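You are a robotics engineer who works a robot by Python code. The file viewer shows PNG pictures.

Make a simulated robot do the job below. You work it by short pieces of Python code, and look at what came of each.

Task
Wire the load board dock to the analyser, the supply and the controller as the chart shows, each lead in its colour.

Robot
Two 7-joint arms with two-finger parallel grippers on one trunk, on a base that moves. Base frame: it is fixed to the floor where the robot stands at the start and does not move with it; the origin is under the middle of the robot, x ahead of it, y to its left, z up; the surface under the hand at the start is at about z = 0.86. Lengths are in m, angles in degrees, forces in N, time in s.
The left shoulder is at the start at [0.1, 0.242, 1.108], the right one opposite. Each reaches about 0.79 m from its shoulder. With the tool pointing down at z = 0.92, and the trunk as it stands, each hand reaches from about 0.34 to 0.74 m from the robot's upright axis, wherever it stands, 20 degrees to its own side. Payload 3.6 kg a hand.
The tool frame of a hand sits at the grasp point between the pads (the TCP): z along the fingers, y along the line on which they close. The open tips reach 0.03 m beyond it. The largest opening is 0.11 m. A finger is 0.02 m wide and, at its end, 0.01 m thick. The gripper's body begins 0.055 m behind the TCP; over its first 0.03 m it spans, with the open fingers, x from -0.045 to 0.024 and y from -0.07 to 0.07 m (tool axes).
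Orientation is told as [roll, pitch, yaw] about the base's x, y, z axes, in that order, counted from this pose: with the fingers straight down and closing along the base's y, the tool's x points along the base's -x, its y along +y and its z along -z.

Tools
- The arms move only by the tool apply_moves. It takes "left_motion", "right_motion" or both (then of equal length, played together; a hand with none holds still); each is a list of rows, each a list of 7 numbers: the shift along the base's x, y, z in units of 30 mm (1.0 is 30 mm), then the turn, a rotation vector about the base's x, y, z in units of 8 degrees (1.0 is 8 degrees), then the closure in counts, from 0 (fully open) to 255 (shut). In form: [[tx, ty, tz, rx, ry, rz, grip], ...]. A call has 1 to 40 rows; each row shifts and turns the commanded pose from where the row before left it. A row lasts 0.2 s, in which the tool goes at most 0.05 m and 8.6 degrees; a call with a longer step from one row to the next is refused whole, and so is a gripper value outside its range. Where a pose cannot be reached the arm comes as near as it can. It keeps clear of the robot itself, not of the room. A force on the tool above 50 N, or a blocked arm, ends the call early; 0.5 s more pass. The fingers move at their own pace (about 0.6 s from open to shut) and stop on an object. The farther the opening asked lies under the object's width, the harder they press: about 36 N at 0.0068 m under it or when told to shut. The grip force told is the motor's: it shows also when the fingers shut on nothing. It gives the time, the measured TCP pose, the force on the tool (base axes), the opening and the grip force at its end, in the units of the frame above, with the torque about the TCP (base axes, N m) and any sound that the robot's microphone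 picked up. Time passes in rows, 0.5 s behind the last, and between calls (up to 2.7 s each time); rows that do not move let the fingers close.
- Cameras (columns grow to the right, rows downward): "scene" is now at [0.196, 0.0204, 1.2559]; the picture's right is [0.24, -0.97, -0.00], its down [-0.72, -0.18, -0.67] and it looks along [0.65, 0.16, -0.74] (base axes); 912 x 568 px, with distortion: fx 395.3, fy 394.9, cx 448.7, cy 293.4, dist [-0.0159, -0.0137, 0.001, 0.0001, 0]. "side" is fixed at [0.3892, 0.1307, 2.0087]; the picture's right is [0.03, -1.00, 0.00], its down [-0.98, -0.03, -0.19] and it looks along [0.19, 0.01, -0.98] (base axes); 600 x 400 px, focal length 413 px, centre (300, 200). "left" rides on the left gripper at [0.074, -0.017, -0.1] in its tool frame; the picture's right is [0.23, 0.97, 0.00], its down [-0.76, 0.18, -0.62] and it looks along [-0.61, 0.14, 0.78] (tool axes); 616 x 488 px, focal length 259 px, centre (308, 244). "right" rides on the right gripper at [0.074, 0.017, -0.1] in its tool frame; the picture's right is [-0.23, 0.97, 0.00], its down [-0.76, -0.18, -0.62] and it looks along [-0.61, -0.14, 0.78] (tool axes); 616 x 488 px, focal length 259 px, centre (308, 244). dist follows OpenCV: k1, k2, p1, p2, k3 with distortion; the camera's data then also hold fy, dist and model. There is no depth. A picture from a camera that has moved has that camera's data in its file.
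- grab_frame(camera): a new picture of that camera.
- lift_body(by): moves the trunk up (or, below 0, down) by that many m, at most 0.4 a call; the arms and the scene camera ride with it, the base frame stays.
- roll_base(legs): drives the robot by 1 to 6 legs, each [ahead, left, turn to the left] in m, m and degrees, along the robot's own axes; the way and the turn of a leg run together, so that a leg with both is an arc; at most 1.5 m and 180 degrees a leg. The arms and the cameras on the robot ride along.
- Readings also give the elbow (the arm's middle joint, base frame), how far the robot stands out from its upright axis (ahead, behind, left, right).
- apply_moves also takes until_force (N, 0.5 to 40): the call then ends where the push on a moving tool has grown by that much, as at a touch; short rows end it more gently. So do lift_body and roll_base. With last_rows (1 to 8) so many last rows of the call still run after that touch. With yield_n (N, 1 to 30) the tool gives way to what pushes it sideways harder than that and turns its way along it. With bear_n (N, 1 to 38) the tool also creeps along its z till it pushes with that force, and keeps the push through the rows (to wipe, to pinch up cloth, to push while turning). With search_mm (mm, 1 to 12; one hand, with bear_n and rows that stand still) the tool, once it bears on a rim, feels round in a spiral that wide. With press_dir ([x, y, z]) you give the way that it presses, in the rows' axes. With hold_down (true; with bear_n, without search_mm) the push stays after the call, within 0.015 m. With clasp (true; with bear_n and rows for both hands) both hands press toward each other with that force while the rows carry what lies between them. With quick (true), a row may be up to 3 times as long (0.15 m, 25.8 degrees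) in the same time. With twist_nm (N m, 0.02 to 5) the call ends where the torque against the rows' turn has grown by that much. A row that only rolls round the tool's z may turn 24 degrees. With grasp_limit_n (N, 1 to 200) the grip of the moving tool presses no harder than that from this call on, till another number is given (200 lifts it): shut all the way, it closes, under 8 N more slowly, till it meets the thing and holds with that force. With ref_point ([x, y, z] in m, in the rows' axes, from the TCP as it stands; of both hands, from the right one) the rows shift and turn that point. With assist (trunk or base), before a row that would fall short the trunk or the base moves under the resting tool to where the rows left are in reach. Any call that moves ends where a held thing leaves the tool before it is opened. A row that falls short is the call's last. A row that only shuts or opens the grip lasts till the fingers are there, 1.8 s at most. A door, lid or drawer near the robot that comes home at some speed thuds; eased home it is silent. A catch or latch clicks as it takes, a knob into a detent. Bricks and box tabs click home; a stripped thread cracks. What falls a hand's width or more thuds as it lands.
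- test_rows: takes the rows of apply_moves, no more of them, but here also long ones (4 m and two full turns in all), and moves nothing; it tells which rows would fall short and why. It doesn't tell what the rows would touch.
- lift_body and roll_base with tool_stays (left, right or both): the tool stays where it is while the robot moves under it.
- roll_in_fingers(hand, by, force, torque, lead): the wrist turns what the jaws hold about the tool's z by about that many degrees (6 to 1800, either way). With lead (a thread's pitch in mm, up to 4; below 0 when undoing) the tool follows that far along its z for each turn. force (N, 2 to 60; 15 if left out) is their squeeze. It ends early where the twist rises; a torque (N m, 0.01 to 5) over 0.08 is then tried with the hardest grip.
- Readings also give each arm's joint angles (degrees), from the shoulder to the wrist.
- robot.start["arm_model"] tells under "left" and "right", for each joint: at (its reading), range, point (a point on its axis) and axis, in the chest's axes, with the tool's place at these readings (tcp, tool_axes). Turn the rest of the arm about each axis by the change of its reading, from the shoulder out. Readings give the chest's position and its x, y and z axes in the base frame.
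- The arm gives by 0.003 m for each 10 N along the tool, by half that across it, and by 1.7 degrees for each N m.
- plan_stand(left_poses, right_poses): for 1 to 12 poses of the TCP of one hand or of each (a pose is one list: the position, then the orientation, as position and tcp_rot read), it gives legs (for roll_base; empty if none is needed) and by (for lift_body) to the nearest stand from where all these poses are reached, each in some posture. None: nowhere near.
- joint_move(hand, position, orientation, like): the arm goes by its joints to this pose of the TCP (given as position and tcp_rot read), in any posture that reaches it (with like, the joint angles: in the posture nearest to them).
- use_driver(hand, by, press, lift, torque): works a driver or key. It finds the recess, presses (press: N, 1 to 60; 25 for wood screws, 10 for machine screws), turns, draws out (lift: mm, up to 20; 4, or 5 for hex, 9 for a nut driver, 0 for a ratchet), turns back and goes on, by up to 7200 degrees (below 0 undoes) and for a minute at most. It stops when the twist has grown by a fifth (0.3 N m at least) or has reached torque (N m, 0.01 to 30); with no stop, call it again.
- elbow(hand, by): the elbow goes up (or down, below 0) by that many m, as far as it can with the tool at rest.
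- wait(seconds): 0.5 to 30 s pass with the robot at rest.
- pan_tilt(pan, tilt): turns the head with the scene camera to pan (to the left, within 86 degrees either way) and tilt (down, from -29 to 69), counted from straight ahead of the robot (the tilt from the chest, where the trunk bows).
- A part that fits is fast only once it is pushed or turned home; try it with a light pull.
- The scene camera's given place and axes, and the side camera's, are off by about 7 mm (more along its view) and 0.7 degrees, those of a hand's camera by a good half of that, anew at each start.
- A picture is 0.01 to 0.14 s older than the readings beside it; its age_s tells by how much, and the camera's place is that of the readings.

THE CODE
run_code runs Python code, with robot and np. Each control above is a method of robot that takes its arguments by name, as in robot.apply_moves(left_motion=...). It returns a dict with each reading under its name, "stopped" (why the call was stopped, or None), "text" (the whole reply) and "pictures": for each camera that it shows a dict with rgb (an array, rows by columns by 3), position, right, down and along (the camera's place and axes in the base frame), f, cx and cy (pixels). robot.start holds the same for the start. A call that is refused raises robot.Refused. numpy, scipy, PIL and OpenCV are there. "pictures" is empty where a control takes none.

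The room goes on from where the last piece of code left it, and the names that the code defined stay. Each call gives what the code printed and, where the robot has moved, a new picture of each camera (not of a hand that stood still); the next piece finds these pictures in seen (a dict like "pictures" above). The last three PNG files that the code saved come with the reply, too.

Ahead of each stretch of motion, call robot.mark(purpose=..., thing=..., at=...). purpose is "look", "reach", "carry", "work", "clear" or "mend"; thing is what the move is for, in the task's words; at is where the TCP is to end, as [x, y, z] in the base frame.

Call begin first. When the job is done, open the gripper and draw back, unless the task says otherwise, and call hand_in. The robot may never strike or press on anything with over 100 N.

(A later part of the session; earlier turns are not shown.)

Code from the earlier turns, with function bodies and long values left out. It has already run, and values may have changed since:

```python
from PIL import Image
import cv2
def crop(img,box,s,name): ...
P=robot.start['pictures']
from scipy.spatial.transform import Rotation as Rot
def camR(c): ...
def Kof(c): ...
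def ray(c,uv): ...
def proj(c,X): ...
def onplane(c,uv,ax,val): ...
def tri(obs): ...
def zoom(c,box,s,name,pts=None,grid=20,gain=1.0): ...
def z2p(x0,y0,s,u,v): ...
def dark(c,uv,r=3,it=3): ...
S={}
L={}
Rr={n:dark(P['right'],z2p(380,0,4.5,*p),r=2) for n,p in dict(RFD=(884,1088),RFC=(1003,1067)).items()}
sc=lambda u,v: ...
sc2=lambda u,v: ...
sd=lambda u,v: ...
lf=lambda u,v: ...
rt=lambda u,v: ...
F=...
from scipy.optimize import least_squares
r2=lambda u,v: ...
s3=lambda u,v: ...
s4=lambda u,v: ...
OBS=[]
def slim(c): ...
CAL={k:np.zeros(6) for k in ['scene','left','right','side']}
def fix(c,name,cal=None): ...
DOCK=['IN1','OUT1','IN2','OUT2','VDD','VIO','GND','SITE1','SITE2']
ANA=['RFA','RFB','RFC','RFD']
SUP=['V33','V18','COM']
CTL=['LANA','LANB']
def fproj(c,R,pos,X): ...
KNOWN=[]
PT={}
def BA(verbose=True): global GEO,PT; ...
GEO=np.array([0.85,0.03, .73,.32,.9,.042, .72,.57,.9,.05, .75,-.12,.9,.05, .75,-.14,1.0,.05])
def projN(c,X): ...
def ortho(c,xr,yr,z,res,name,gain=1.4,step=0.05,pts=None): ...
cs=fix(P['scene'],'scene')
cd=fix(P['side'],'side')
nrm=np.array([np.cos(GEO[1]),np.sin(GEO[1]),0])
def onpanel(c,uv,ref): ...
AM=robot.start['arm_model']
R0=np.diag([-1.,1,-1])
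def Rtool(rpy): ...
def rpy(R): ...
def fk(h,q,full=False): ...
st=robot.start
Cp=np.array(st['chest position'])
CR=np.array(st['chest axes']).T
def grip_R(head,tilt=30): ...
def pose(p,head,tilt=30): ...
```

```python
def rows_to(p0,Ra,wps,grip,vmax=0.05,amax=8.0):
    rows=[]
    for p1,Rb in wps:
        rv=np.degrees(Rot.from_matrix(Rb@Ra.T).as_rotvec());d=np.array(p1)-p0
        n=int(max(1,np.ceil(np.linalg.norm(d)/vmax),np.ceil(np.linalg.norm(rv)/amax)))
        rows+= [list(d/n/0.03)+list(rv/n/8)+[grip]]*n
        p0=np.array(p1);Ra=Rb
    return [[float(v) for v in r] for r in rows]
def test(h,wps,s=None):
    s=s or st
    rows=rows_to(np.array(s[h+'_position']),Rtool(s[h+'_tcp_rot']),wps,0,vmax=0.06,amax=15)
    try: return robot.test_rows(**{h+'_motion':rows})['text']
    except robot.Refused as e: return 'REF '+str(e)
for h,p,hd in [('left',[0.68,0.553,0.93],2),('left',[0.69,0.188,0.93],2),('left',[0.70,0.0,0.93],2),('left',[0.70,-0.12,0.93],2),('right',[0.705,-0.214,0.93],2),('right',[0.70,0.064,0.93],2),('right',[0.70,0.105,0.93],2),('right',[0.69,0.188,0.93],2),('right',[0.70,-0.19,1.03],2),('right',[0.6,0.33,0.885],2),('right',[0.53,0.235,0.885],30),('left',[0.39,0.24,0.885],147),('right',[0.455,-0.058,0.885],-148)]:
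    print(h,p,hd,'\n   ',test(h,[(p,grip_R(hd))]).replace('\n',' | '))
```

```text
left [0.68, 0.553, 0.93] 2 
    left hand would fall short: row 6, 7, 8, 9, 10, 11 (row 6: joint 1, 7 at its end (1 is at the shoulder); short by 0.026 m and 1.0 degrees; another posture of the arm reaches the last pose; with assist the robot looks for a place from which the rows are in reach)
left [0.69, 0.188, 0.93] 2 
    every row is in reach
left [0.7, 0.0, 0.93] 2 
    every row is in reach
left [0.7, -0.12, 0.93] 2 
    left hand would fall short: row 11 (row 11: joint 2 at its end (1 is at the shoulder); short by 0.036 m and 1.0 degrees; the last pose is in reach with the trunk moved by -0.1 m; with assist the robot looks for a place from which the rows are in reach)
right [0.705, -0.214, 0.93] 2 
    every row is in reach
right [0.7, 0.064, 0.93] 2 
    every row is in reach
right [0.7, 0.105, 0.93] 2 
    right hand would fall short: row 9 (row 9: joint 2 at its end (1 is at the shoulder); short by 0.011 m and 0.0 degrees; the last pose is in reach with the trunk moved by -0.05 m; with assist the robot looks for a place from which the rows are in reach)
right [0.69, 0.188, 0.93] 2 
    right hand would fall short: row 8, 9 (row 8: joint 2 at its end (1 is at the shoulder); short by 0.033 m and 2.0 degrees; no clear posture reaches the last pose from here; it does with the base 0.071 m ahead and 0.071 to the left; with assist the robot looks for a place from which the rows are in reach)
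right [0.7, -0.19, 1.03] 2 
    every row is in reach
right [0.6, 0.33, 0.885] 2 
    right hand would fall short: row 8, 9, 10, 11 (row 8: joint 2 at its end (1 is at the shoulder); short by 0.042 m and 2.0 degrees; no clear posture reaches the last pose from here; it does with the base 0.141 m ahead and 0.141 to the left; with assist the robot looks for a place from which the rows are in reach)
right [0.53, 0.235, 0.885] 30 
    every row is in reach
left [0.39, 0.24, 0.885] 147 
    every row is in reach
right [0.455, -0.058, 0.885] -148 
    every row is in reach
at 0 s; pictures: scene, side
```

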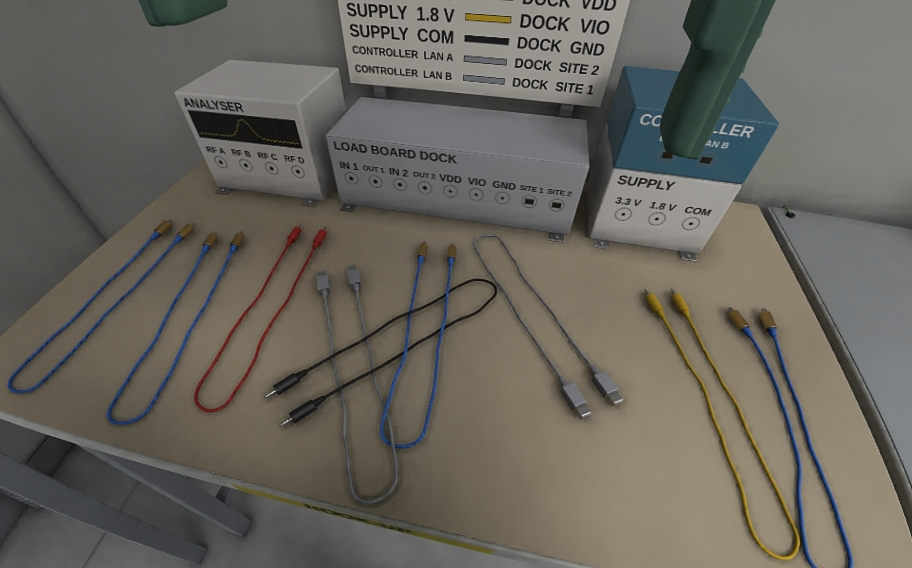

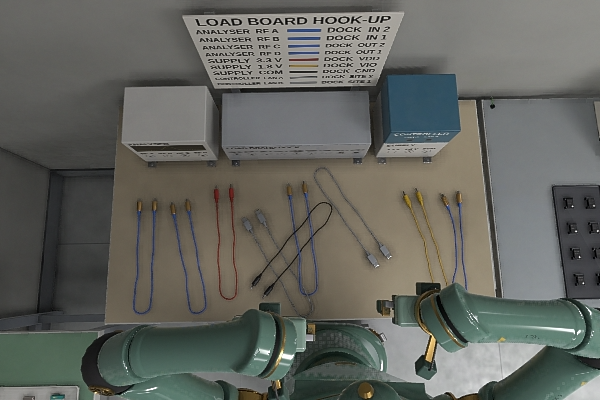

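```python
LIM={h:np.array(AM[h]['range']) for h in AM}
def _rot(a,t):
    K=np.array([[0,-a[2],a[1]],[a[2],0,-a[0]],[-a[1],a[0],0]]);return np.eye(3)+np.sin(t)*K+(1-np.cos(t))*K@K
AX={h:np.array(AM[h]['axis'])/np.linalg.norm(AM[h]['axis'],axis=1)[:,None] for h in AM}
def fk(h,q,full=False):
    m=AM[h];R=np.eye(3);t=np.zeros(3);pts=[];axs=[]
    for i in range(7):
        a=AX[h][i];p=np.array(m['point'][i])
        pts.append(R@p+t);axs.append(R@a)
        Ri=_rot(a,np.radians(q[i]-m['at'][i]))
        t=R@(p-Ri@p)+t;R=R@Ri
    p=R@np.array(m['tcp'])+t;Rt=R@np.array(m['tool_axes']).T
    return (p,Rt,np.array(pts),np.array(axs)) if full else (p,Rt)
def ik(h,p,R,q0,Cp,CR,it=60):
    pc=CR.T@(np.array(p)-Cp);Rc=CR.T@R;q=np.array(q0,float);lo,hi=LIM[h].T
    for k in range(it):
        pp,Rr_,pts,axs=fk(h,q,True)
        E=Rc@Rr_.T;w=Rot.from_matrix(E).as_rotvec()
        e=np.r_[pc-pp,0.2*w]
        J=np.vstack([np.cross(axs,pp-pts).T,0.2*axs.T])
        Ji=J.T@np.linalg.inv(J@J.T+1e-4*np.eye(6))
        g=np.exp(-(q-lo)/15)-np.exp(-(hi-q)/15)
        N=np.eye(7)-np.linalg.pinv(J)@J
        dq=np.degrees(Ji@e)+(N@g*12 if k<it-10 else 0)
        dq*=min(1,15/max(np.abs(dq).max(),1e-9));q=np.clip(q+dq,lo,hi)
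    pp,Rr_,pts,axs=fk(h,q,True)
    return q,np.linalg.norm(pc-pp)+0.2*np.linalg.norm(Rot.from_matrix(Rc@Rr_.T).as_rotvec()),np.minimum(q-lo,hi-q).min(),Cp+CR@pts[3]
for bx in [0,0.06]:
    print('bx',bx)
    q=np.array(st['right_joint angles'])
    for y in [-0.1,-0.2,-0.3,-0.4,-0.45,-0.5,-0.55,-0.6,None,-0.1,0,0.05,0.1,0.15,0.2]:
        if y is None: q=np.array(st['right_joint angles']);continue
        q,e,m,el=ik('right',[0.70-bx,y,0.93],grip_R(2),q,Cp,CR)
        print(y,q.round(0),round(e,4),round(m),el)
print('left')
for p,hd in [([0.39,0.24,0.885],147),([0.33,0.1,0.885],147),([0.33,0.24,0.885],147),([0.55,0.58,0.885],0),([0.55,0.4,0.885],0),([0.5,0.27,0.885],30)]:
    q,e,m,el=ik('left',p,grip_R(hd),np.array(st['left_joint angles'])+[0,0,0,0,0,0,hd],Cp,CR,100);print(p,hd,q.round(0),round(e,4),round(m),el)
```

```text
bx 0
-0.1 [ 112.   17. -108.   70. -122.   71. -142.] 0.0 30 [ 0.4036 -0.305   1.1454]
-0.2 [ 114.   31. -111.   77. -119.   66. -148.] 0.0 24 [ 0.3789 -0.3754  1.1498]
-0.3 [ 115.   41. -114.   76. -111.   61. -159.] 0.0 13 [ 0.3485 -0.4255  1.1499]
-0.4 [ 117.   48. -119.   68.  -98.   56. -172.] 0.0171 0 [ 0.3253 -0.4531  1.1503]
-0.45 [ 115.   50. -117.   60.  -93.   57. -172.] 0.0577 0 [ 0.3191 -0.461   1.1412]
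-0.5 [ 110.   50. -109.   50.  -92.   62. -172.] 0.1048 0 [ 0.3193 -0.4627  1.1248]
-0.55 [ 104.   47. -100.   32.  -91.   68. -172.] 0.165 0 [ 0.3336 -0.4484  1.1085]
-0.6 [ 101.   42.  -92.   12.  -89.   71. -172.] 0.2378 0 [ 0.3516 -0.4259  1.0984]
-0.1 [ 112.   17. -108.   70. -122.   71. -142.] 0.0 30 [ 0.4036 -0.305   1.1454]
0 [ 110.    0. -107.   55. -121.   74. -141.] 0.0 23 [ 0.4103 -0.2134  1.1363]
0.05 [ 107.  -10. -105.   42. -121.   75. -145.] 0.0 13 [ 0.401  -0.1567  1.1235]
0.1 [ 103.  -23. -102.   12. -120.   76. -158.] 0.0764 0 [ 0.3755 -0.0921  1.1011]
0.15 [ 103.  -23. -106.   17. -120.   77. -151.] 0.1168 0 [ 0.3757 -0.0925  1.101 ]
0.2 [ 103.  -21. -108.   17. -119.   77. -147.] 0.218 2 [ 0.3808 -0.1027  1.0985]
bx 0.06
-0.1 [ 115.   24. -109.   90. -129.   75. -130.] 0.0 35 [ 0.3919 -0.3407  1.158 ]
-0.2 [ 115.   39. -110.   95. -128.   71. -138.] 0.0 34 [ 0.3558 -0.4141  1.1544]
-0.3 [ 116.   51. -112.   95. -123.   66. -150.] 0.0 22 [ 0.3121 -0.4668  1.1477]
-0.4 [ 120.   60. -117.   87. -111.   60. -167.] 0.0 5 [ 0.2759 -0.496   1.1473]
-0.45 [ 123.   61. -123.   81. -102.   56. -172.] 0.0174 0 [ 0.2655 -0.5021  1.1523]
-0.5 [ 122.   63. -122.   73.  -95.   57. -172.] 0.0602 0 [ 0.26   -0.5065  1.146 ]
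-0.55 [ 115.   64. -113.   62.  -93.   61. -172.] 0.108 0 [ 0.2608 -0.5078  1.13  ]
-0.6 [ 107.   61. -102.   47.  -91.   66. -172.] 0.1624 0 [ 0.274  -0.5003  1.1144]
-0.1 [ 115.   24. -109.   90. -129.   75. -130.] 0.0 35 [ 0.3919 -0.3407  1.158 ]
0 [ 114.    7. -108.   77. -127.   77. -127.] 0.0 30 [ 0.4086 -0.2509  1.1569]
0.05 [ 112.   -2. -107.   68. -126.   79. -128.] 0.0 21 [ 0.4077 -0.2024  1.1488]
0.1 [ 110.  -12. -105.   55. -127.   81. -132.] 0.0 11 [ 0.398  -0.1494  1.1353]
0.15 [ 106.  -23. -102.   35. -127.   82. -141.] 0.0249 0 [ 0.3754 -0.0921  1.1155]
0.2 [  99.  -23.  -99.    2. -120.   77. -169.] 0.2601 0 [ 0.3743 -0.0919  1.0825]
left
[0.39, 0.24, 0.885] 147 [ 110.   43. -110.  113. -116.  123.   -7.] 0.0 31 [0.3448 0.4372 1.1281]
[0.33, 0.1, 0.885] 147 [ 104.   22. -103.  115. -106.  115.   21.] 0.0 29 [0.4002 0.3312 1.1092]
[0.33, 0.24, 0.885] 147 [ 108.   48. -108.  127. -116.  121.    3.] 0.0 17 [0.3282 0.4572 1.1185]
[0.55, 0.58, 0.885] 0 [ 116.   81. -116.   82. -100.   55. -172.] 0.0813 0 [0.1738 0.5477 1.1115]
[0.55, 0.4, 0.885] 0 [ 108.   75. -107.  110. -131.   64. -154.] 0.0 18 [0.2072 0.5375 1.1085]
[0.5, 0.27, 0.885] 30 [ 119.   51. -121.  126. -150.   93.  -96.] 0.0 14 [0.3105 0.4703 1.1537]
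at 0 s; pictures: none, as the robot has not moved
```

```python
for bx in [0.06]:
    print('bx',bx)
    for ys in [[-0.2,-0.3,-0.4,-0.45,-0.5,-0.55,-0.6],[-0.1,0,0.05,0.1,0.13,0.15]]:
        q=np.array([115,39,-110,95,20,-70,0.])
        for y in ys:
            q,e,m,el=ik('right',[0.70-bx,y,0.93],grip_R(2),q,Cp,CR)
            print(y,q.round(0),round(e,4),round(m),el)
for h in ['left','right']:
  q=np.array([115,39,-110,95,20,-70,0.])
  sg=1 if h=='left' else -1
  print(h)
  for p,hd in [([0.55,0.2,0.885],0),([0.55,0.45,0.885],0),([0.55,0.59,0.885],0),([0.55,0.0,0.885],-20),([0.55,-0.15,0.885],0),([0.55,-0.2,0.885],0),([0.45,0.1,0.885],60),([0.39,0.1,0.885],110),([0.33,0.1,0.885],147),([0.33,0.24,0.885],147)]:
    q,e,m,el=ik(h,[p[0],sg*p[1],p[2]],grip_R(sg*hd),q,Cp,CR,100);print(p,hd,q.round(0),round(e,4),round(m),el)
```

```text
bx 0.06
-0.2 [ 88.  39. -71.  95.  85. -98.  81.] 0.0 49 [ 0.3527 -0.4148  1.0481]
-0.3 [ 84.  51. -66.  95.  87. -91.  66.] 0.0 49 [ 0.3094 -0.4653  1.049 ]
-0.4 [ 81.  59. -61.  87.  91. -85.  48.] 0.0 57 [ 0.2735 -0.4949  1.0526]
-0.45 [ 79.  61. -57.  81.  94. -83.  38.] 0.0 63 [ 0.2626 -0.5021  1.0532]
-0.5 [ 78.  62. -54.  73.  97. -83.  28.] 0.0 67 [ 0.2584 -0.5047  1.0533]
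-0.55 [ 78.  61. -50.  62.  99. -83.  17.] 0.0 60 [ 0.2631 -0.5019  1.0534]
-0.6 [ 81.  57. -46.  46.  98. -85.   4.] 0.0 44 [ 0.2808 -0.4908  1.0578]
-0.1 [  88.   24.  -72.   90.   83. -104.   91.] 0.0 47 [ 0.3887 -0.3414  1.0422]
0 [  94.    8.  -79.   77.   83. -102.   97.] 0.0 31 [ 0.4091 -0.2571  1.0631]
0.05 [ 96.  -0. -83.  68.  84. -99.  97.] 0.0 23 [ 0.4096 -0.2086  1.0762]
0.1 [ 98. -11. -85.  55.  84. -95.  94.] 0.0 12 [ 0.3998 -0.1537  1.0861]
0.13 [ 99. -18. -86.  45.  85. -92.  91.] 0.0 5 [ 0.3865 -0.1156  1.0915]
0.15 [100. -23. -87.  35.  85. -89.  87.] 0.0193 0 [ 0.375  -0.0915  1.0948]
left
[0.55, 0.2, 0.885] 0 [  79.   47.  -72.  117.   80. -103.   98.] 0.0 27 [0.3159 0.4522 1.0197]
[0.55, 0.45, 0.885] 0 [ 68.  78. -60. 104.  88. -71.  48.] 0.0 40 [0.1814 0.5431 1.0674]
[0.55, 0.59, 0.885] 0 [ 64.  80. -54.  79. 104. -66.  14.] 0.0 60 [0.1696 0.5467 1.0724]
[0.55, 0.0, 0.885] -20 [  84.   18.  -78.  102.   78. -101.   92.] 0.0 41 [0.3905 0.311  1.013 ]
[0.55, -0.15, 0.885] 0 [  92.  -16.  -88.   67.   82. -104.  116.] 0.0 7 [0.3871 0.1314 1.0536]
[0.55, -0.2, 0.885] 0 [ 93. -23. -89.  49.  80. -99. 109.] 0.0625 0 [0.371  0.0945 1.0596]
[0.45, 0.1, 0.885] 60 [ 144.  -11. -143.  113.  126.  -64.  172.] 0.0011 0 [0.3421 0.1667 1.2903]
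[0.39, 0.1, 0.885] 110 [ 151.  -23. -147.  107.  164.  -63.  172.] 0.0967 0 [0.3065 0.1067 1.2989]
[0.33, 0.1, 0.885] 147 [ 150.  -23. -147.  104.  164.  -73.  172.] 0.2948 0 [0.3088 0.1067 1.2964]
[0.33, 0.24, 0.885] 147 [ 157.   -7. -147.  132.  164.  -46.  172.] 0.2748 0 [0.3012 0.1898 1.3412]
right
[0.55, 0.2, 0.885] 0 [  78.   47.  -72.  117.   80. -102.   98.] 0.0 27 [ 0.314  -0.4512  1.0202]
[0.55, 0.45, 0.885] 0 [ 68.  78. -60. 104.  88. -71.  47.] 0.0 40 [ 0.1805 -0.5403  1.068 ]
[0.55, 0.59, 0.885] 0 [ 64.  80. -54.  78. 104. -66.  14.] 0.0 60 [ 0.1701 -0.5434  1.0721]
[0.55, 0.0, 0.885] -20 [  84.   18.  -78.  103.   79. -101.   92.] 0.0 41 [ 0.3896 -0.3108  1.0125]
[0.55, -0.15, 0.885] 0 [  92.  -15.  -88.   68.   82. -105.  116.] 0.0 8 [ 0.3884 -0.1318  1.0532]
[0.55, -0.2, 0.885] 0 [ 93. -23. -89.  51.  80. -99. 110.] 0.0518 0 [ 0.371  -0.0915  1.0594]
[0.45, 0.1, 0.885] 60 [ 144.  -11. -143.  113.  125.  -64.  172.] 0.0012 0 [ 0.3422 -0.1657  1.291 ]
[0.39, 0.1, 0.885] 110 [ 151.  -23. -147.  108.  164.  -63.  172.] 0.0977 0 [ 0.306  -0.1037  1.2995]
[0.33, 0.1, 0.885] 147 [ 150.  -23. -147.  105.  164.  -72.  172.] 0.2901 0 [ 0.3085 -0.1037  1.2968]
[0.33, 0.24, 0.885] 147 [ 157.   -7. -147.  132.  164.  -46.  172.] 0.2771 0 [ 0.3006 -0.1886  1.3421]
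at 0 s; pictures: none, as the robot has not moved
```

```python
import time,shutil
print(shutil.which('gcc'))
for x in [0.78,0.82,0.86,0.9,0.95,1.0]:
    r=robot.plan_stand(left_poses=[pose([x,0.24,1.1],0)],right_poses=[pose([x,-0.24,1.1],0)]);print(x,r['text'].replace('\n',' '))
for yl,yr in [(0.553,-0.214),(0.456,-0.214),(0.4,-0.3),(0.3,-0.214)]:
    r=robot.plan_stand(left_poses=[pose([0.69,yl,0.93],2),pose([0.70,0.146,0.93],2)],right_poses=[pose([0.705,yr,0.93],2)]);print(yl,yr,r['text'].replace('\n',' '))
zoom(P['side'],(270,290,450,400),7,'a.png',gain=1.3,grid=20)
```

```text
None
0.78 legs: [[0.15, 0.0, 0.0]] by: 0.1
0.82 legs: [[0.15, 0.0, 0.0]] by: 0.1
0.86 legs: [[0.15, 0.0, 0.0]] by: 0.1
0.9 legs: None by: None
0.95 legs: None by: None
1.0 legs: None by: None
0.553 -0.214 legs: [[0.075, 0.075, 0.0]] by: 0.0
0.456 -0.214 legs: [[0.075, 0.0, 0.0]] by: 0.0
0.4 -0.3 legs: [[0.075, 0.0, 0.0]] by: 0.0
0.3 -0.214 legs: [] by: -0.1
at 0 s; pictures: scene, side, a.png
```

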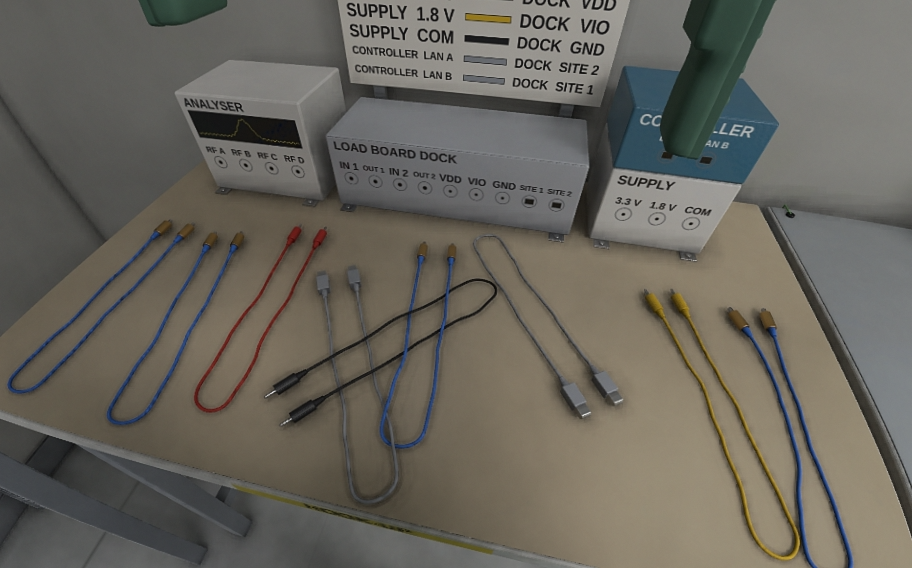

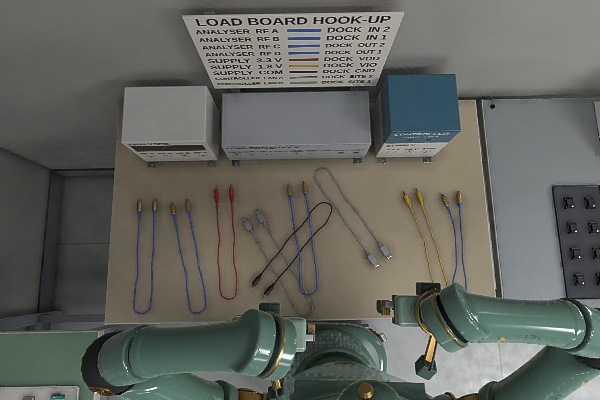

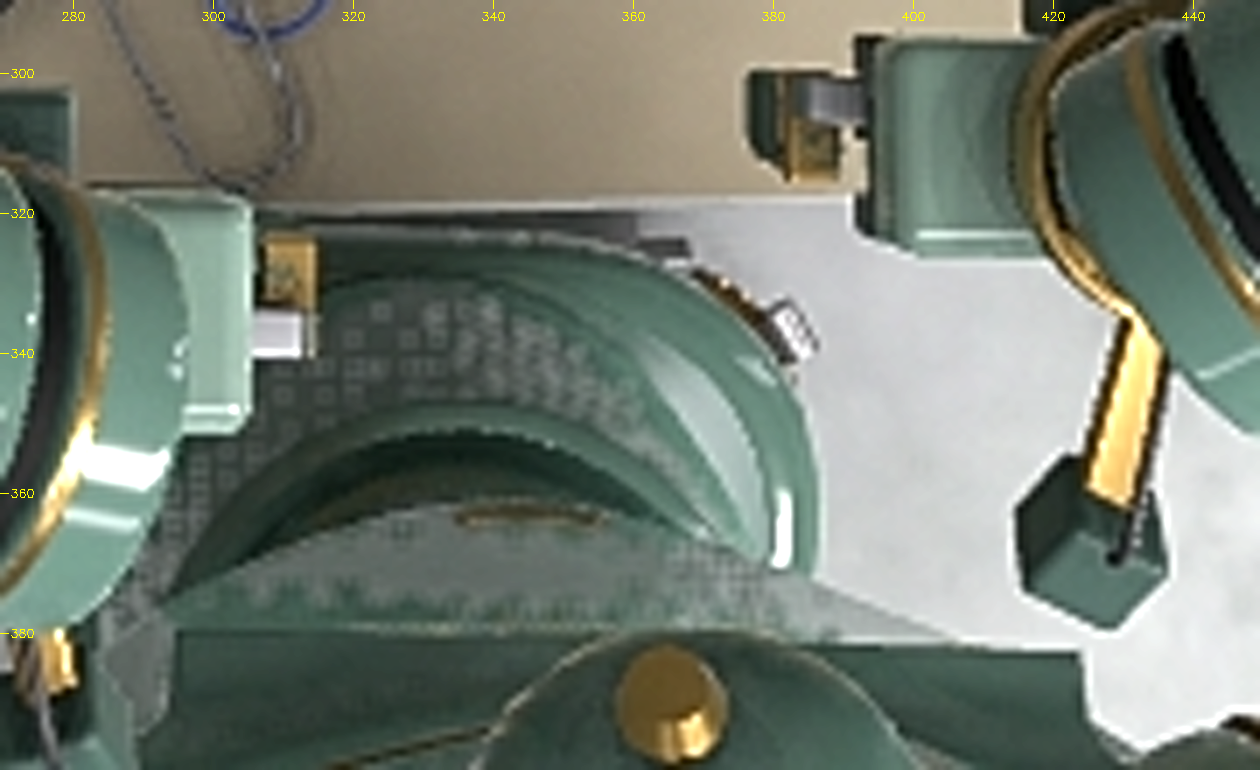

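```python
HD0=dict(b1a=0,b1b=1,b2a=10,b2b=10,red1=3,red2=3,g1a=31,g1b=30,blk1=148,blk2=144,b3a=8,b3b=8,g2a=-147,g2b=-147,y1=22,y2=17,b4a=25,b4b=0)
def stand(bx,by,ph=0):
    Rz=Rot.from_euler('z',ph,degrees=True).as_matrix()
    return Rz@Cp+[bx,by,0],Rz@CR
def pick_p(n,hd): return PT[n]*[1,1,0]+[-0.016*np.cos(np.radians(hd)),-0.016*np.sin(np.radians(hd)),0.887]
def sock_p(n): return PT[n]+[-0.028,-0.001,0.024]
def survey(h,q0,stn,items):
    c,R=stand(*stn)
    for it in items:
        if isinstance(it,tuple): n,hd=it;p=pick_p(n,hd)
        elif it in HD0: n=it;hd=HD0[n];p=pick_p(n,hd)
        else: n=it;hd=2;p=sock_p(n)
        q=np.array(q0,float)
        for f in ([0,.25,.5,.75,1] if abs(hd)>40 else [1]):
            q,e,m,el=ik(h,p,grip_R(hd*f),q,c,R,50)
        print('%-6s %4d'%(n,hd),q.round(0),'err %.3f margin %d'%(e,m),el.round(2))
QM=[88,39,-71,95,85,-98,81];QC=[115,39,-110,95,-128,71,-138]
print('right mirrored');survey('right',QM,(0.06,0.2),['y1','b4a','b4b','COM','LANB','VIO','OUT2','OUT1','red2','g1a','blk1','blk2',('g2a',213),('g2b',213)])
print('right current');survey('right',QC,(0.06,0.155),['y1','y2','COM','LANB','VIO','OUT2','red2',('red2',12),'g1a',('blk1',-212),('blk2',-216),'g2a','g2b','b4b'])
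print('left current');survey('left',QC,(0.06,0.2),['b1a','b1b','RFA','RFB','VDD','OUT2','b3a','b3b','blk1','GND'])
cl=fix(P['left'],'left')
print(onplane(cl,(150+843/3,238/3),2,0),onplane(cl,(150+765/3,275/3),2,0),tri([(cl,(150+1295/3,381/3)),(cd,(98,332))]))
```

```text
right mirrored
y1       22 [ 70.  77. -62. 110.  95. -69.  31.] err 0.000 margin 33 [ 0.25 -0.34  1.07]
b4a      25 [ 67.  83. -60.  95. 112. -65.   0.] err 0.000 margin 49 [ 0.22 -0.35  1.08]
b4b       0 [ 69.  83. -63.  96.  96. -64.  32.] err 0.000 margin 48 [ 0.22 -0.35  1.08]
COM       2 [ 83.  58. -61.  83.  93. -85.  44.] err 0.000 margin 61 [ 0.34 -0.29  1.06]
LANB      2 [  95.   55.  -61.   83.  102. -101.   53.] err 0.000 margin 60 [ 0.36 -0.28  1.09]
VIO       2 [  92.   24.  -76.   90.   85. -102.   92.] err 0.000 margin 47 [ 0.45 -0.14  1.06]
OUT2      2 [  94.   11.  -79.   81.   85. -103.   98.] err 0.000 margin 34 [ 0.47 -0.07  1.07]
OUT1      2 [  97.   -4.  -82.   66.   84. -100.   98.] err 0.000 margin 19 [0.47 0.01 1.08]
red2      3 [  91.   -9.  -87.   76.   82. -106.  116.] err 0.000 margin 13 [0.46 0.04 1.05]
g1a      31 [  86.   10.  -85.  112.   80. -105.  102.] err 0.000 margin 32 [ 0.46 -0.06  1.02]
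blk1    148 [ 87.  16. -84. 110. 129. -95. -27.] err 0.000 margin 33 [ 0.46 -0.1   1.03]
blk2    144 [ 89.  24. -87. 122. 125. -88. -23.] err 0.000 margin 22 [ 0.45 -0.14  1.04]
g2a     213 [ 111.   46. -111.  113.  148. -123. -105.] err 0.000 margin 15 [ 0.39 -0.25  1.13]
g2b     213 [ 112.   49. -112.  107.  148. -126. -112.] err 0.000 margin 16 [ 0.38 -0.26  1.13]
right current
y1       22 [ 118.   72. -119.  115. -120.   55. -168.] err 0.000 margin 3 [ 0.28 -0.37  1.13]
y2       17 [ 118.   74. -118.  111. -119.   56. -169.] err 0.000 margin 2 [ 0.27 -0.38  1.12]
COM       2 [ 119.   56. -115.   88. -114.   62. -163.] err 0.000 margin 9 [ 0.35 -0.33  1.15]
LANB      2 [ 131.   53. -115.   87. -110.   74. -168.] err 0.000 margin 3 [ 0.35 -0.32  1.19]
VIO       2 [ 115.   16. -109.   85. -128.   76. -127.] err 0.000 margin 36 [ 0.46 -0.14  1.16]
OUT2      2 [ 113.    2. -107.   73. -127.   79. -127.] err 0.000 margin 24 [ 0.47 -0.07  1.16]
red2      3 [ 106.  -20. -106.   63. -135.   86. -118.] err 0.000 margin 2 [0.44 0.05 1.11]
red2     12 [ 107.  -17. -106.   68. -134.   81. -122.] err 0.000 margin 6 [0.45 0.03 1.12]
g1a      31 [ 113.   -2. -109.  104. -137.   74. -115.] err 0.000 margin 20 [ 0.47 -0.05  1.15]
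blk1   -212 [  86.    7.  -83.  103. -110.   96.   96.] err 0.000 margin 30 [ 0.46 -0.1   1.02]
blk2   -216 [  84.   15.  -83.  115. -113.   94.  106.] err 0.000 margin 28 [ 0.45 -0.14  1.01]
g2a    -147 [ 109.   39. -108.  111. -114.  122.   -5.] err 0.000 margin 32 [ 0.42 -0.26  1.13]
g2b    -147 [ 111.   42. -111.  107. -117.  124.  -14.] err 0.000 margin 36 [ 0.41 -0.27  1.13]
b4b       0 [ 111.   82. -109.  103. -121.   60. -169.] err 0.000 margin 3 [ 0.23 -0.39  1.11]
left current
b1a       0 [ 106.   82. -104.  122. -137.   68. -150.] err 0.000 margin 21 [0.23 0.75 1.1 ]
b1b       1 [ 107.   76. -106.  125. -142.   73. -141.] err 0.000 margin 19 [0.26 0.74 1.11]
RFA       2 [ 117.   58. -111.   97. -124.   68. -152.] err 0.000 margin 19 [0.34 0.69 1.14]
RFB       2 [ 116.   53. -110.   99. -127.   71. -145.] err 0.000 margin 26 [0.37 0.68 1.15]
VDD       2 [ 112.   -4. -107.   66. -127.   82. -126.] err 0.000 margin 18 [0.47 0.39 1.15]
OUT2      2 [ 114.    3. -108.   75. -128.   81. -124.] err 0.000 margin 26 [0.47 0.43 1.16]
b3a       8 [ 113.   -0. -112.   89. -135.   86. -101.] err 0.000 margin 22 [0.47 0.42 1.15]
b3b       8 [ 111.   -8. -110.   78. -134.   88. -106.] err 0.000 margin 15 [0.46 0.37 1.14]
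blk1    148 [ 102.   11.  -99.  107. -106.  116.   24.] err 0.000 margin 34 [0.47 0.48 1.1 ]
GND       2 [ 107.  -23. -103.   37. -128.   84. -137.] err 0.011 margin 0 [0.44 0.3  1.12]
[0.2304 0.7166 0.    ] [0.3011 0.6255 0.    ] (array([0.2339, 0.6667, 0.863 ]), [array([-0.1,  0.1]), array([-0. ,  0.1])])
at 0 s; pictures: none, as the robot has not moved
```

```python
def tool_cam(c,p,R):
    c2=dict(c);c2['position']=R.T@(np.array(c['position'])-p)
    for k in ['right','down','along']: c2[k]=R.T@np.array(c[k])
    return c2
def planeview(c,o,e1,e2,r1,r2,res,gain=1.5,step=0.01):
    a=np.arange(r1[0],r1[1],res);b=np.arange(r2[0],r2[1],res)
    X=np.array(o)+a[None,:,None]*np.array(e1)+b[:,None,None]*np.array(e2)
    uv=projN(c,X).astype(np.float32)
    im=np.clip(cv2.remap(c['rgb'],uv[...,0],uv[...,1],cv2.INTER_CUBIC).astype(float)*gain,0,255).astype(np.uint8)
    for u in np.arange(np.ceil(r1[0]/step-1e-6)*step,r1[1],step):
        i=int(round((u-r1[0])/res));cv2.putText(im,'%.0f'%(u*1000),(i-8,12),0,.38,(255,255,0),1)
        for v in np.arange(np.ceil(r2[0]/step-1e-6)*step,r2[1],step):
            j=int(round((v-r2[0])/res));cv2.circle(im,(i,j),1,(255,255,0),-1)
    for v in np.arange(np.ceil(r2[0]/step-1e-6)*step,r2[1],step):
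        cv2.putText(im,'%.0f'%(v*1000),(0,int(round((v-r2[0])/res))+4),0,.38,(255,255,0),1)
    return im
ims=[]
for h in ['left','right']:
    tc=tool_cam(fix(P[h],h),np.array(st[h+'_position']),Rtool(st[h+'_tcp_rot']))
    print(h,tc['position'],tc['along'])
    for sy in [-1,1]:
        ims.append(planeview(tc,[0,sy*0.055,0],[1,0,0],[0,0,1],(-0.03,0.03),(-0.06,0.05),0.00017,gain=2))
Image.fromarray(np.hstack(ims)).save('a.png')
zoom(P['left'],(0,150,616,350),2.3,'b.png',gain=1.5,grid=50)
```

```text
left [ 0.0728 -0.0162 -0.0955] [-0.5999  0.1378  0.7881]
right [ 0.0767  0.0159 -0.101 ] [-0.6111 -0.1402  0.779 ]
at 0 s; pictures: a.png, b.png
```

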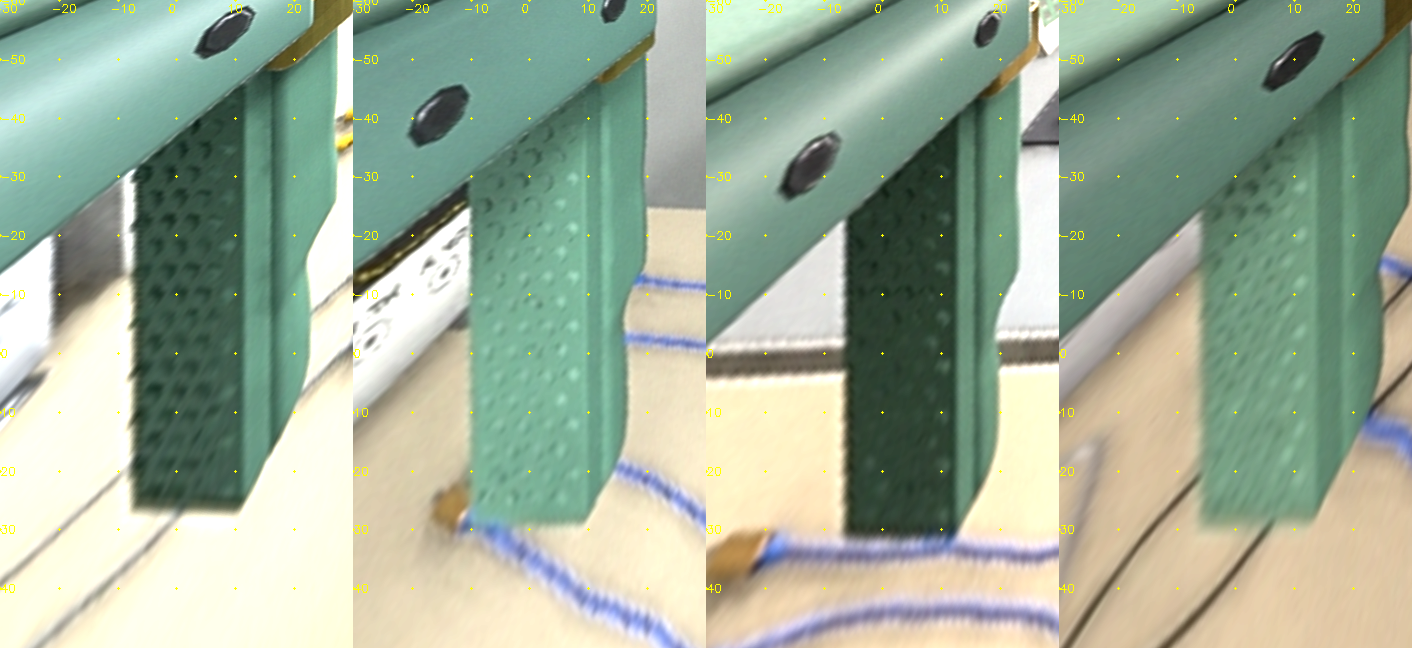

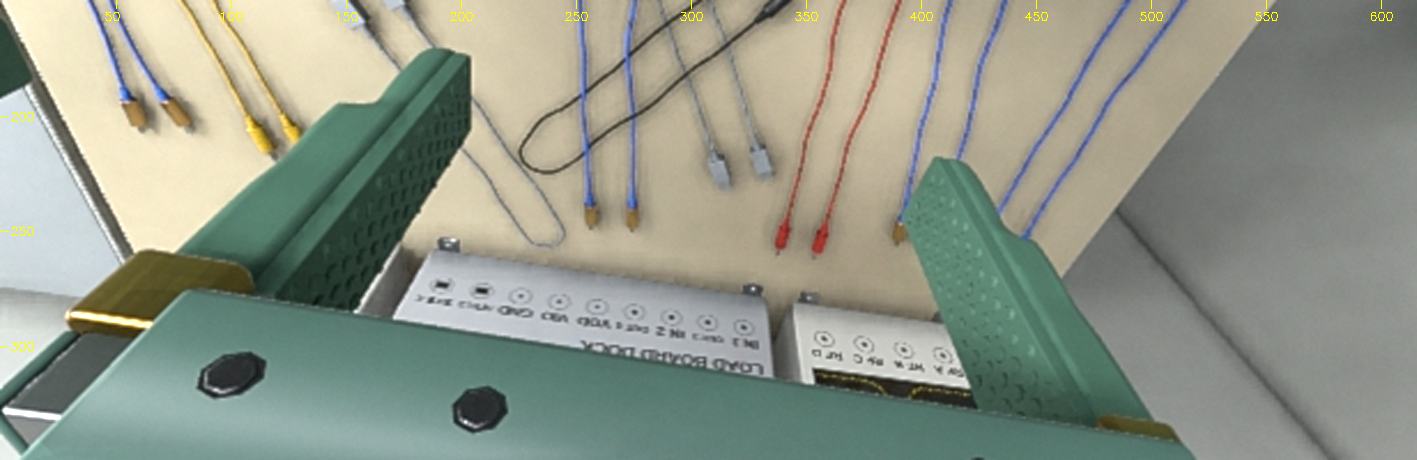

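```python
TOBS=[]
for h,cs_ in dict(left=[(-1,-7.3,11.2,26.8),(1,-10.2,10,28.8)],right=[(-1,-6.2,12.7,30.8),(1,-5.8,13.5,28.8)]).items():
    p,R=np.array(st[h+'_position']),Rtool(st[h+'_tcp_rot'])
    tcf=tool_cam(fix(P[h],h),p,R);tc0=slim(tool_cam(P[h],p,R))
    for sy,xa,xb,z in cs_:
        for sx,x in [(-1,xa),(1,xb)]:
            TOBS.append((h,tc0,sx,sy*0.055,proj(tcf,[x/1000,sy*0.055,z/1000])))
ST=dict(st)
def upd(r,show=True):
    global ST
    ST={**ST,**{k:v for k,v in r.items() if k!='pictures'}}
    if show:
        print('t',r.get('clock'),'stopped:',r['stopped'])
        for l in r['text'].split('\n'):
            if not l.startswith(('clock','left_','right_','trunk','robot x','stands','chest','head')): print('  >',l)
        for h in ([show] if show in('left','right') else ['left','right']):
            if h+'_position' in r: print(' ',h,r[h+'_position'],r[h+'_tcp_rot'],'F',r[h+'_force'],'T',r[h+'_wrist_torque'],'gap',r[h+'_finger_gap'],'gf',r[h+'_grip_force'],'q',np.round(r[h+'_joint angles']).astype(int))
    return r
robot.mark(purpose='reach',thing='the leads on the bench',at=[0.357,0.384,1.27])
r=upd(robot.roll_base(legs=[[0.06,0.2,1.7]]))
print(r['robot x, y, heading'],r['chest position'],r['stands out'])
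robot.mark(purpose='look',thing='the leads on the bench',at=r['left_position'])
r=upd(robot.pan_tilt(pan=-4,tilt=35))
print(r['head pan, tilt'])
```

```text
t 1.7 stopped: None
  left [0.3518, 0.3802, 1.2711] [0.0, 0.0, 1.8] F [-0.5, -0.4, -0.2] T [0.04, -0.03, -0.01] gap 0.1099 gf 0.0 q [ 157   40  -82  105  -98  152 -162]
  right [0.3948, 0.1255, 1.2359] [0.1, 0.1, 1.7] F [-1.2, -0.8, -0.4] T [0.02, 0.01, -0.02] gap 0.1097 gf 0.0 q [ 148   25  -80  100  -94  137 -145]
[0.059, 0.1998, 1.6] [0.1354, 0.2, 1.1121] [0.396, 0.319, 0.485, 0.414]
t 2.9 stopped: None
  left [0.3517, 0.3811, 1.2695] [-0.1, 0.0, 1.8] F [0.4, 0.9, 0.1] T [-0.01, 0.04, -0.01] gap 0.1099 gf 0.1 q [ 157   40  -82  105  -98  152 -162]
  right [0.3956, 0.1278, 1.2362] [0.0, 0.1, 1.7] F [-0.1, 0.4, 0.1] T [-0.02, 0.03, 0.03] gap 0.1097 gf 0.1 q [ 148   25  -80  100  -94  137 -145]
[-4.1, 35.0]
at 3 s; pictures: scene, right, left, side
```

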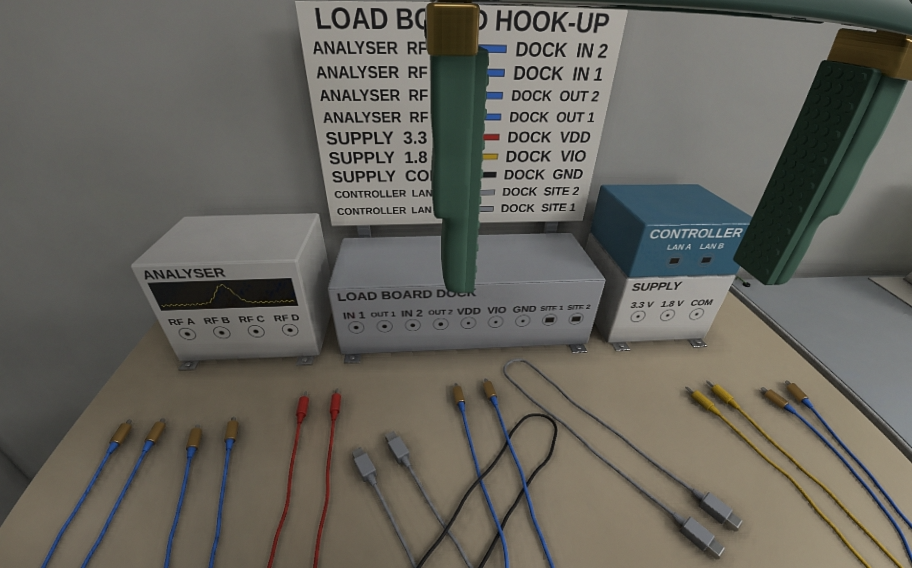

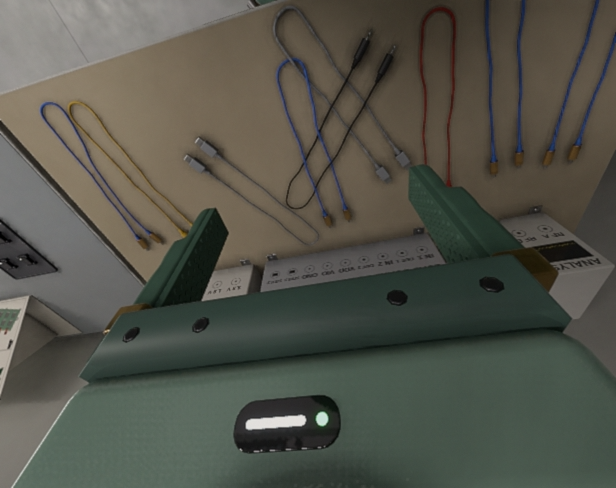

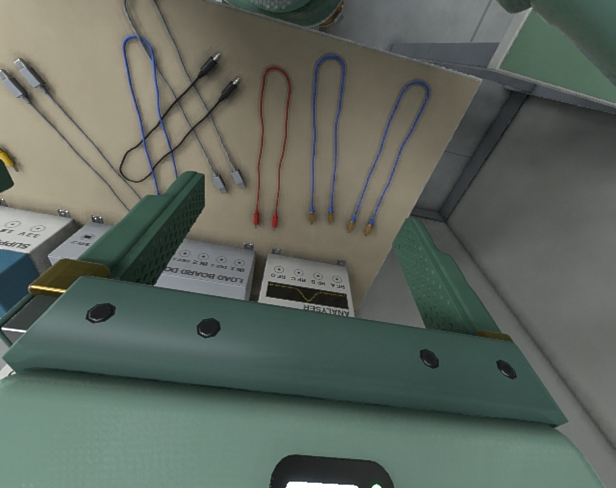

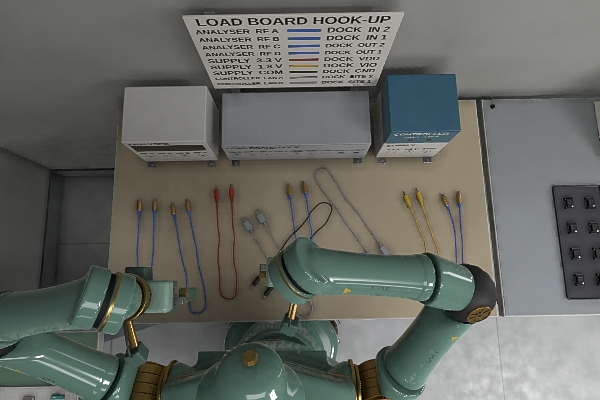

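```python
V1={k:dict(v) for k,v in seen.items()}
robot.mark(purpose='look',thing='the leads on the bench',at=ST['left_position'])
r=upd(robot.pan_tilt(pan=-4,tilt=52),show=False)
V2={k:robot.grab_frame(camera=k)['pictures'][k] for k in ['scene']}
ALLS=DOCK+ANA+SUP+CTL
VIEWS={}
def detect(c,name,names,tol=5,verbose=True):
    cf=fix(c,name);out={};g=c['rgb'].astype(float).mean(2)
    for n in names:
        uv=proj(cf,PT[n]);d=(PT[n]-cf['position'])@cf['along']
        if d<=0 or not(12<uv[0]<g.shape[1]-12 and 12<uv[1]<g.shape[0]-12): continue
        rad=(0.009 if n[:3] in('SIT','LAN') else 0.0045)*c['f']/d
        r_=int(np.ceil(rad));u,v=np.round(uv).astype(int)
        gs=cv2.GaussianBlur(g,(0,0),max(rad/3,0.7));w=gs[v-tol:v+tol+1,u-tol:u+tol+1]
        j,i=np.unravel_index(w.argmin(),w.shape)
        try: q=dark(c,(u-tol+i,v-tol+j),r=r_)
        except Exception: continue
        out[n]=q
        if verbose: print(n,(q-uv).round(1),end='; ')
    if verbose: print()
    return out
def addobs(c,name,d,sig=0.3):
    s=slim(c)
    for n,v in d.items(): OBS.append((name,s,n,np.array(v),sig))
D1=detect(V1['scene'],'scene',ALLS,tol=3);D2=detect(V2['scene'],'scene',ALLS,tol=3)
D3=detect(V1['right'],'right',DOCK+['V33','V18','RFA','RFB'],tol=2);D4=detect(V1['left'],'left',ANA+['IN1','OUT1','IN2','OUT2','SITE2','V33'],tol=2)
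zoom(V1['right'],(190,130,600,310),3.5,'a.png',pts=list(D3.values())+[proj(fix(V1['right'],'right'),PT[n]) for n in F])
zoom(V1['left'],(0,40,400,310),3.5,'b.png',pts=list(D4.values())+[proj(fix(V1['left'],'left'),PT[n]) for n in F])
zoom(V2['scene'],(0,0,912,568),1.6,'c.png',pts=list(D2.values())+[proj(fix(V2['scene'],'scene'),PT[n]) for n in F],grid=50)
```

```text
IN1 [0.7 0.4]; OUT1 [0.7 0.4]; IN2 [0.8 0.4]; OUT2 [0.9 0.3]; VDD [0.9 0.3]; VIO [0.8 0.4]; GND [0.8 0.3]; SITE1 [0.6 0.4]; SITE2 [0.6 0.3]; RFA [0.8 0.7]; RFB [0.9 0.4]; RFC [0.9 0.4]; RFD [0.8 0.5]; V33 [0.6 0.3]; V18 [0.5 0.4]; COM [0.5 0.4]; LANA [1.  0.2]; LANB [0.5 0.3]; 
IN1 [1.2 0.6]; OUT1 [1.2 0.6]; IN2 [1.2 0.6]; OUT2 [1.3 0.5]; VDD [1.3 0.4]; VIO [1.3 0.4]; GND [1.2 0.4]; SITE1 [1.1 0.3]; SITE2 [1.1 0.2]; RFA [1.5 0.8]; RFB [1.5 0.7]; RFC [1.5 0.7]; RFD [1.3 0.7]; V33 [1.3 0.7]; V18 [1.1 0.4]; COM [1.1 0.3]; LANA [1.6 0.5]; LANB [1.3 0.3]; 
IN1 [-0.9 -1. ]; OUT1 [-0.8 -0.5]; IN2 [-0.8 -1. ]; OUT2 [-0.8 -0.9]; VDD [-0.6 -1.8]; VIO [-0.8 -0.7]; GND [-0.7 -0.8]; SITE1 [-0.5 -0.7]; SITE2 [-0.4 -0.7]; V33 [-0.3 -0.7]; V18 [-0.5 -0.6]; RFA [-1.7 -1.3]; RFB [-1.3 -0.8]; 
RFA [-0.5 -1.1]; RFB [-0.5 -1. ]; RFC [-0.5 -1. ]; RFD [-0.5 -1.2]; IN1 [-0.3 -1.1]; OUT1 [-0.3 -1.2]; IN2 [-0.3 -1.2]; OUT2 [-0.3 -1.4]; SITE2 [ 0.2 -1.6]; V33 [ 0.5 -1.5];
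at 4 s; pictures: scene, side, a.png, b.png, c.png
```

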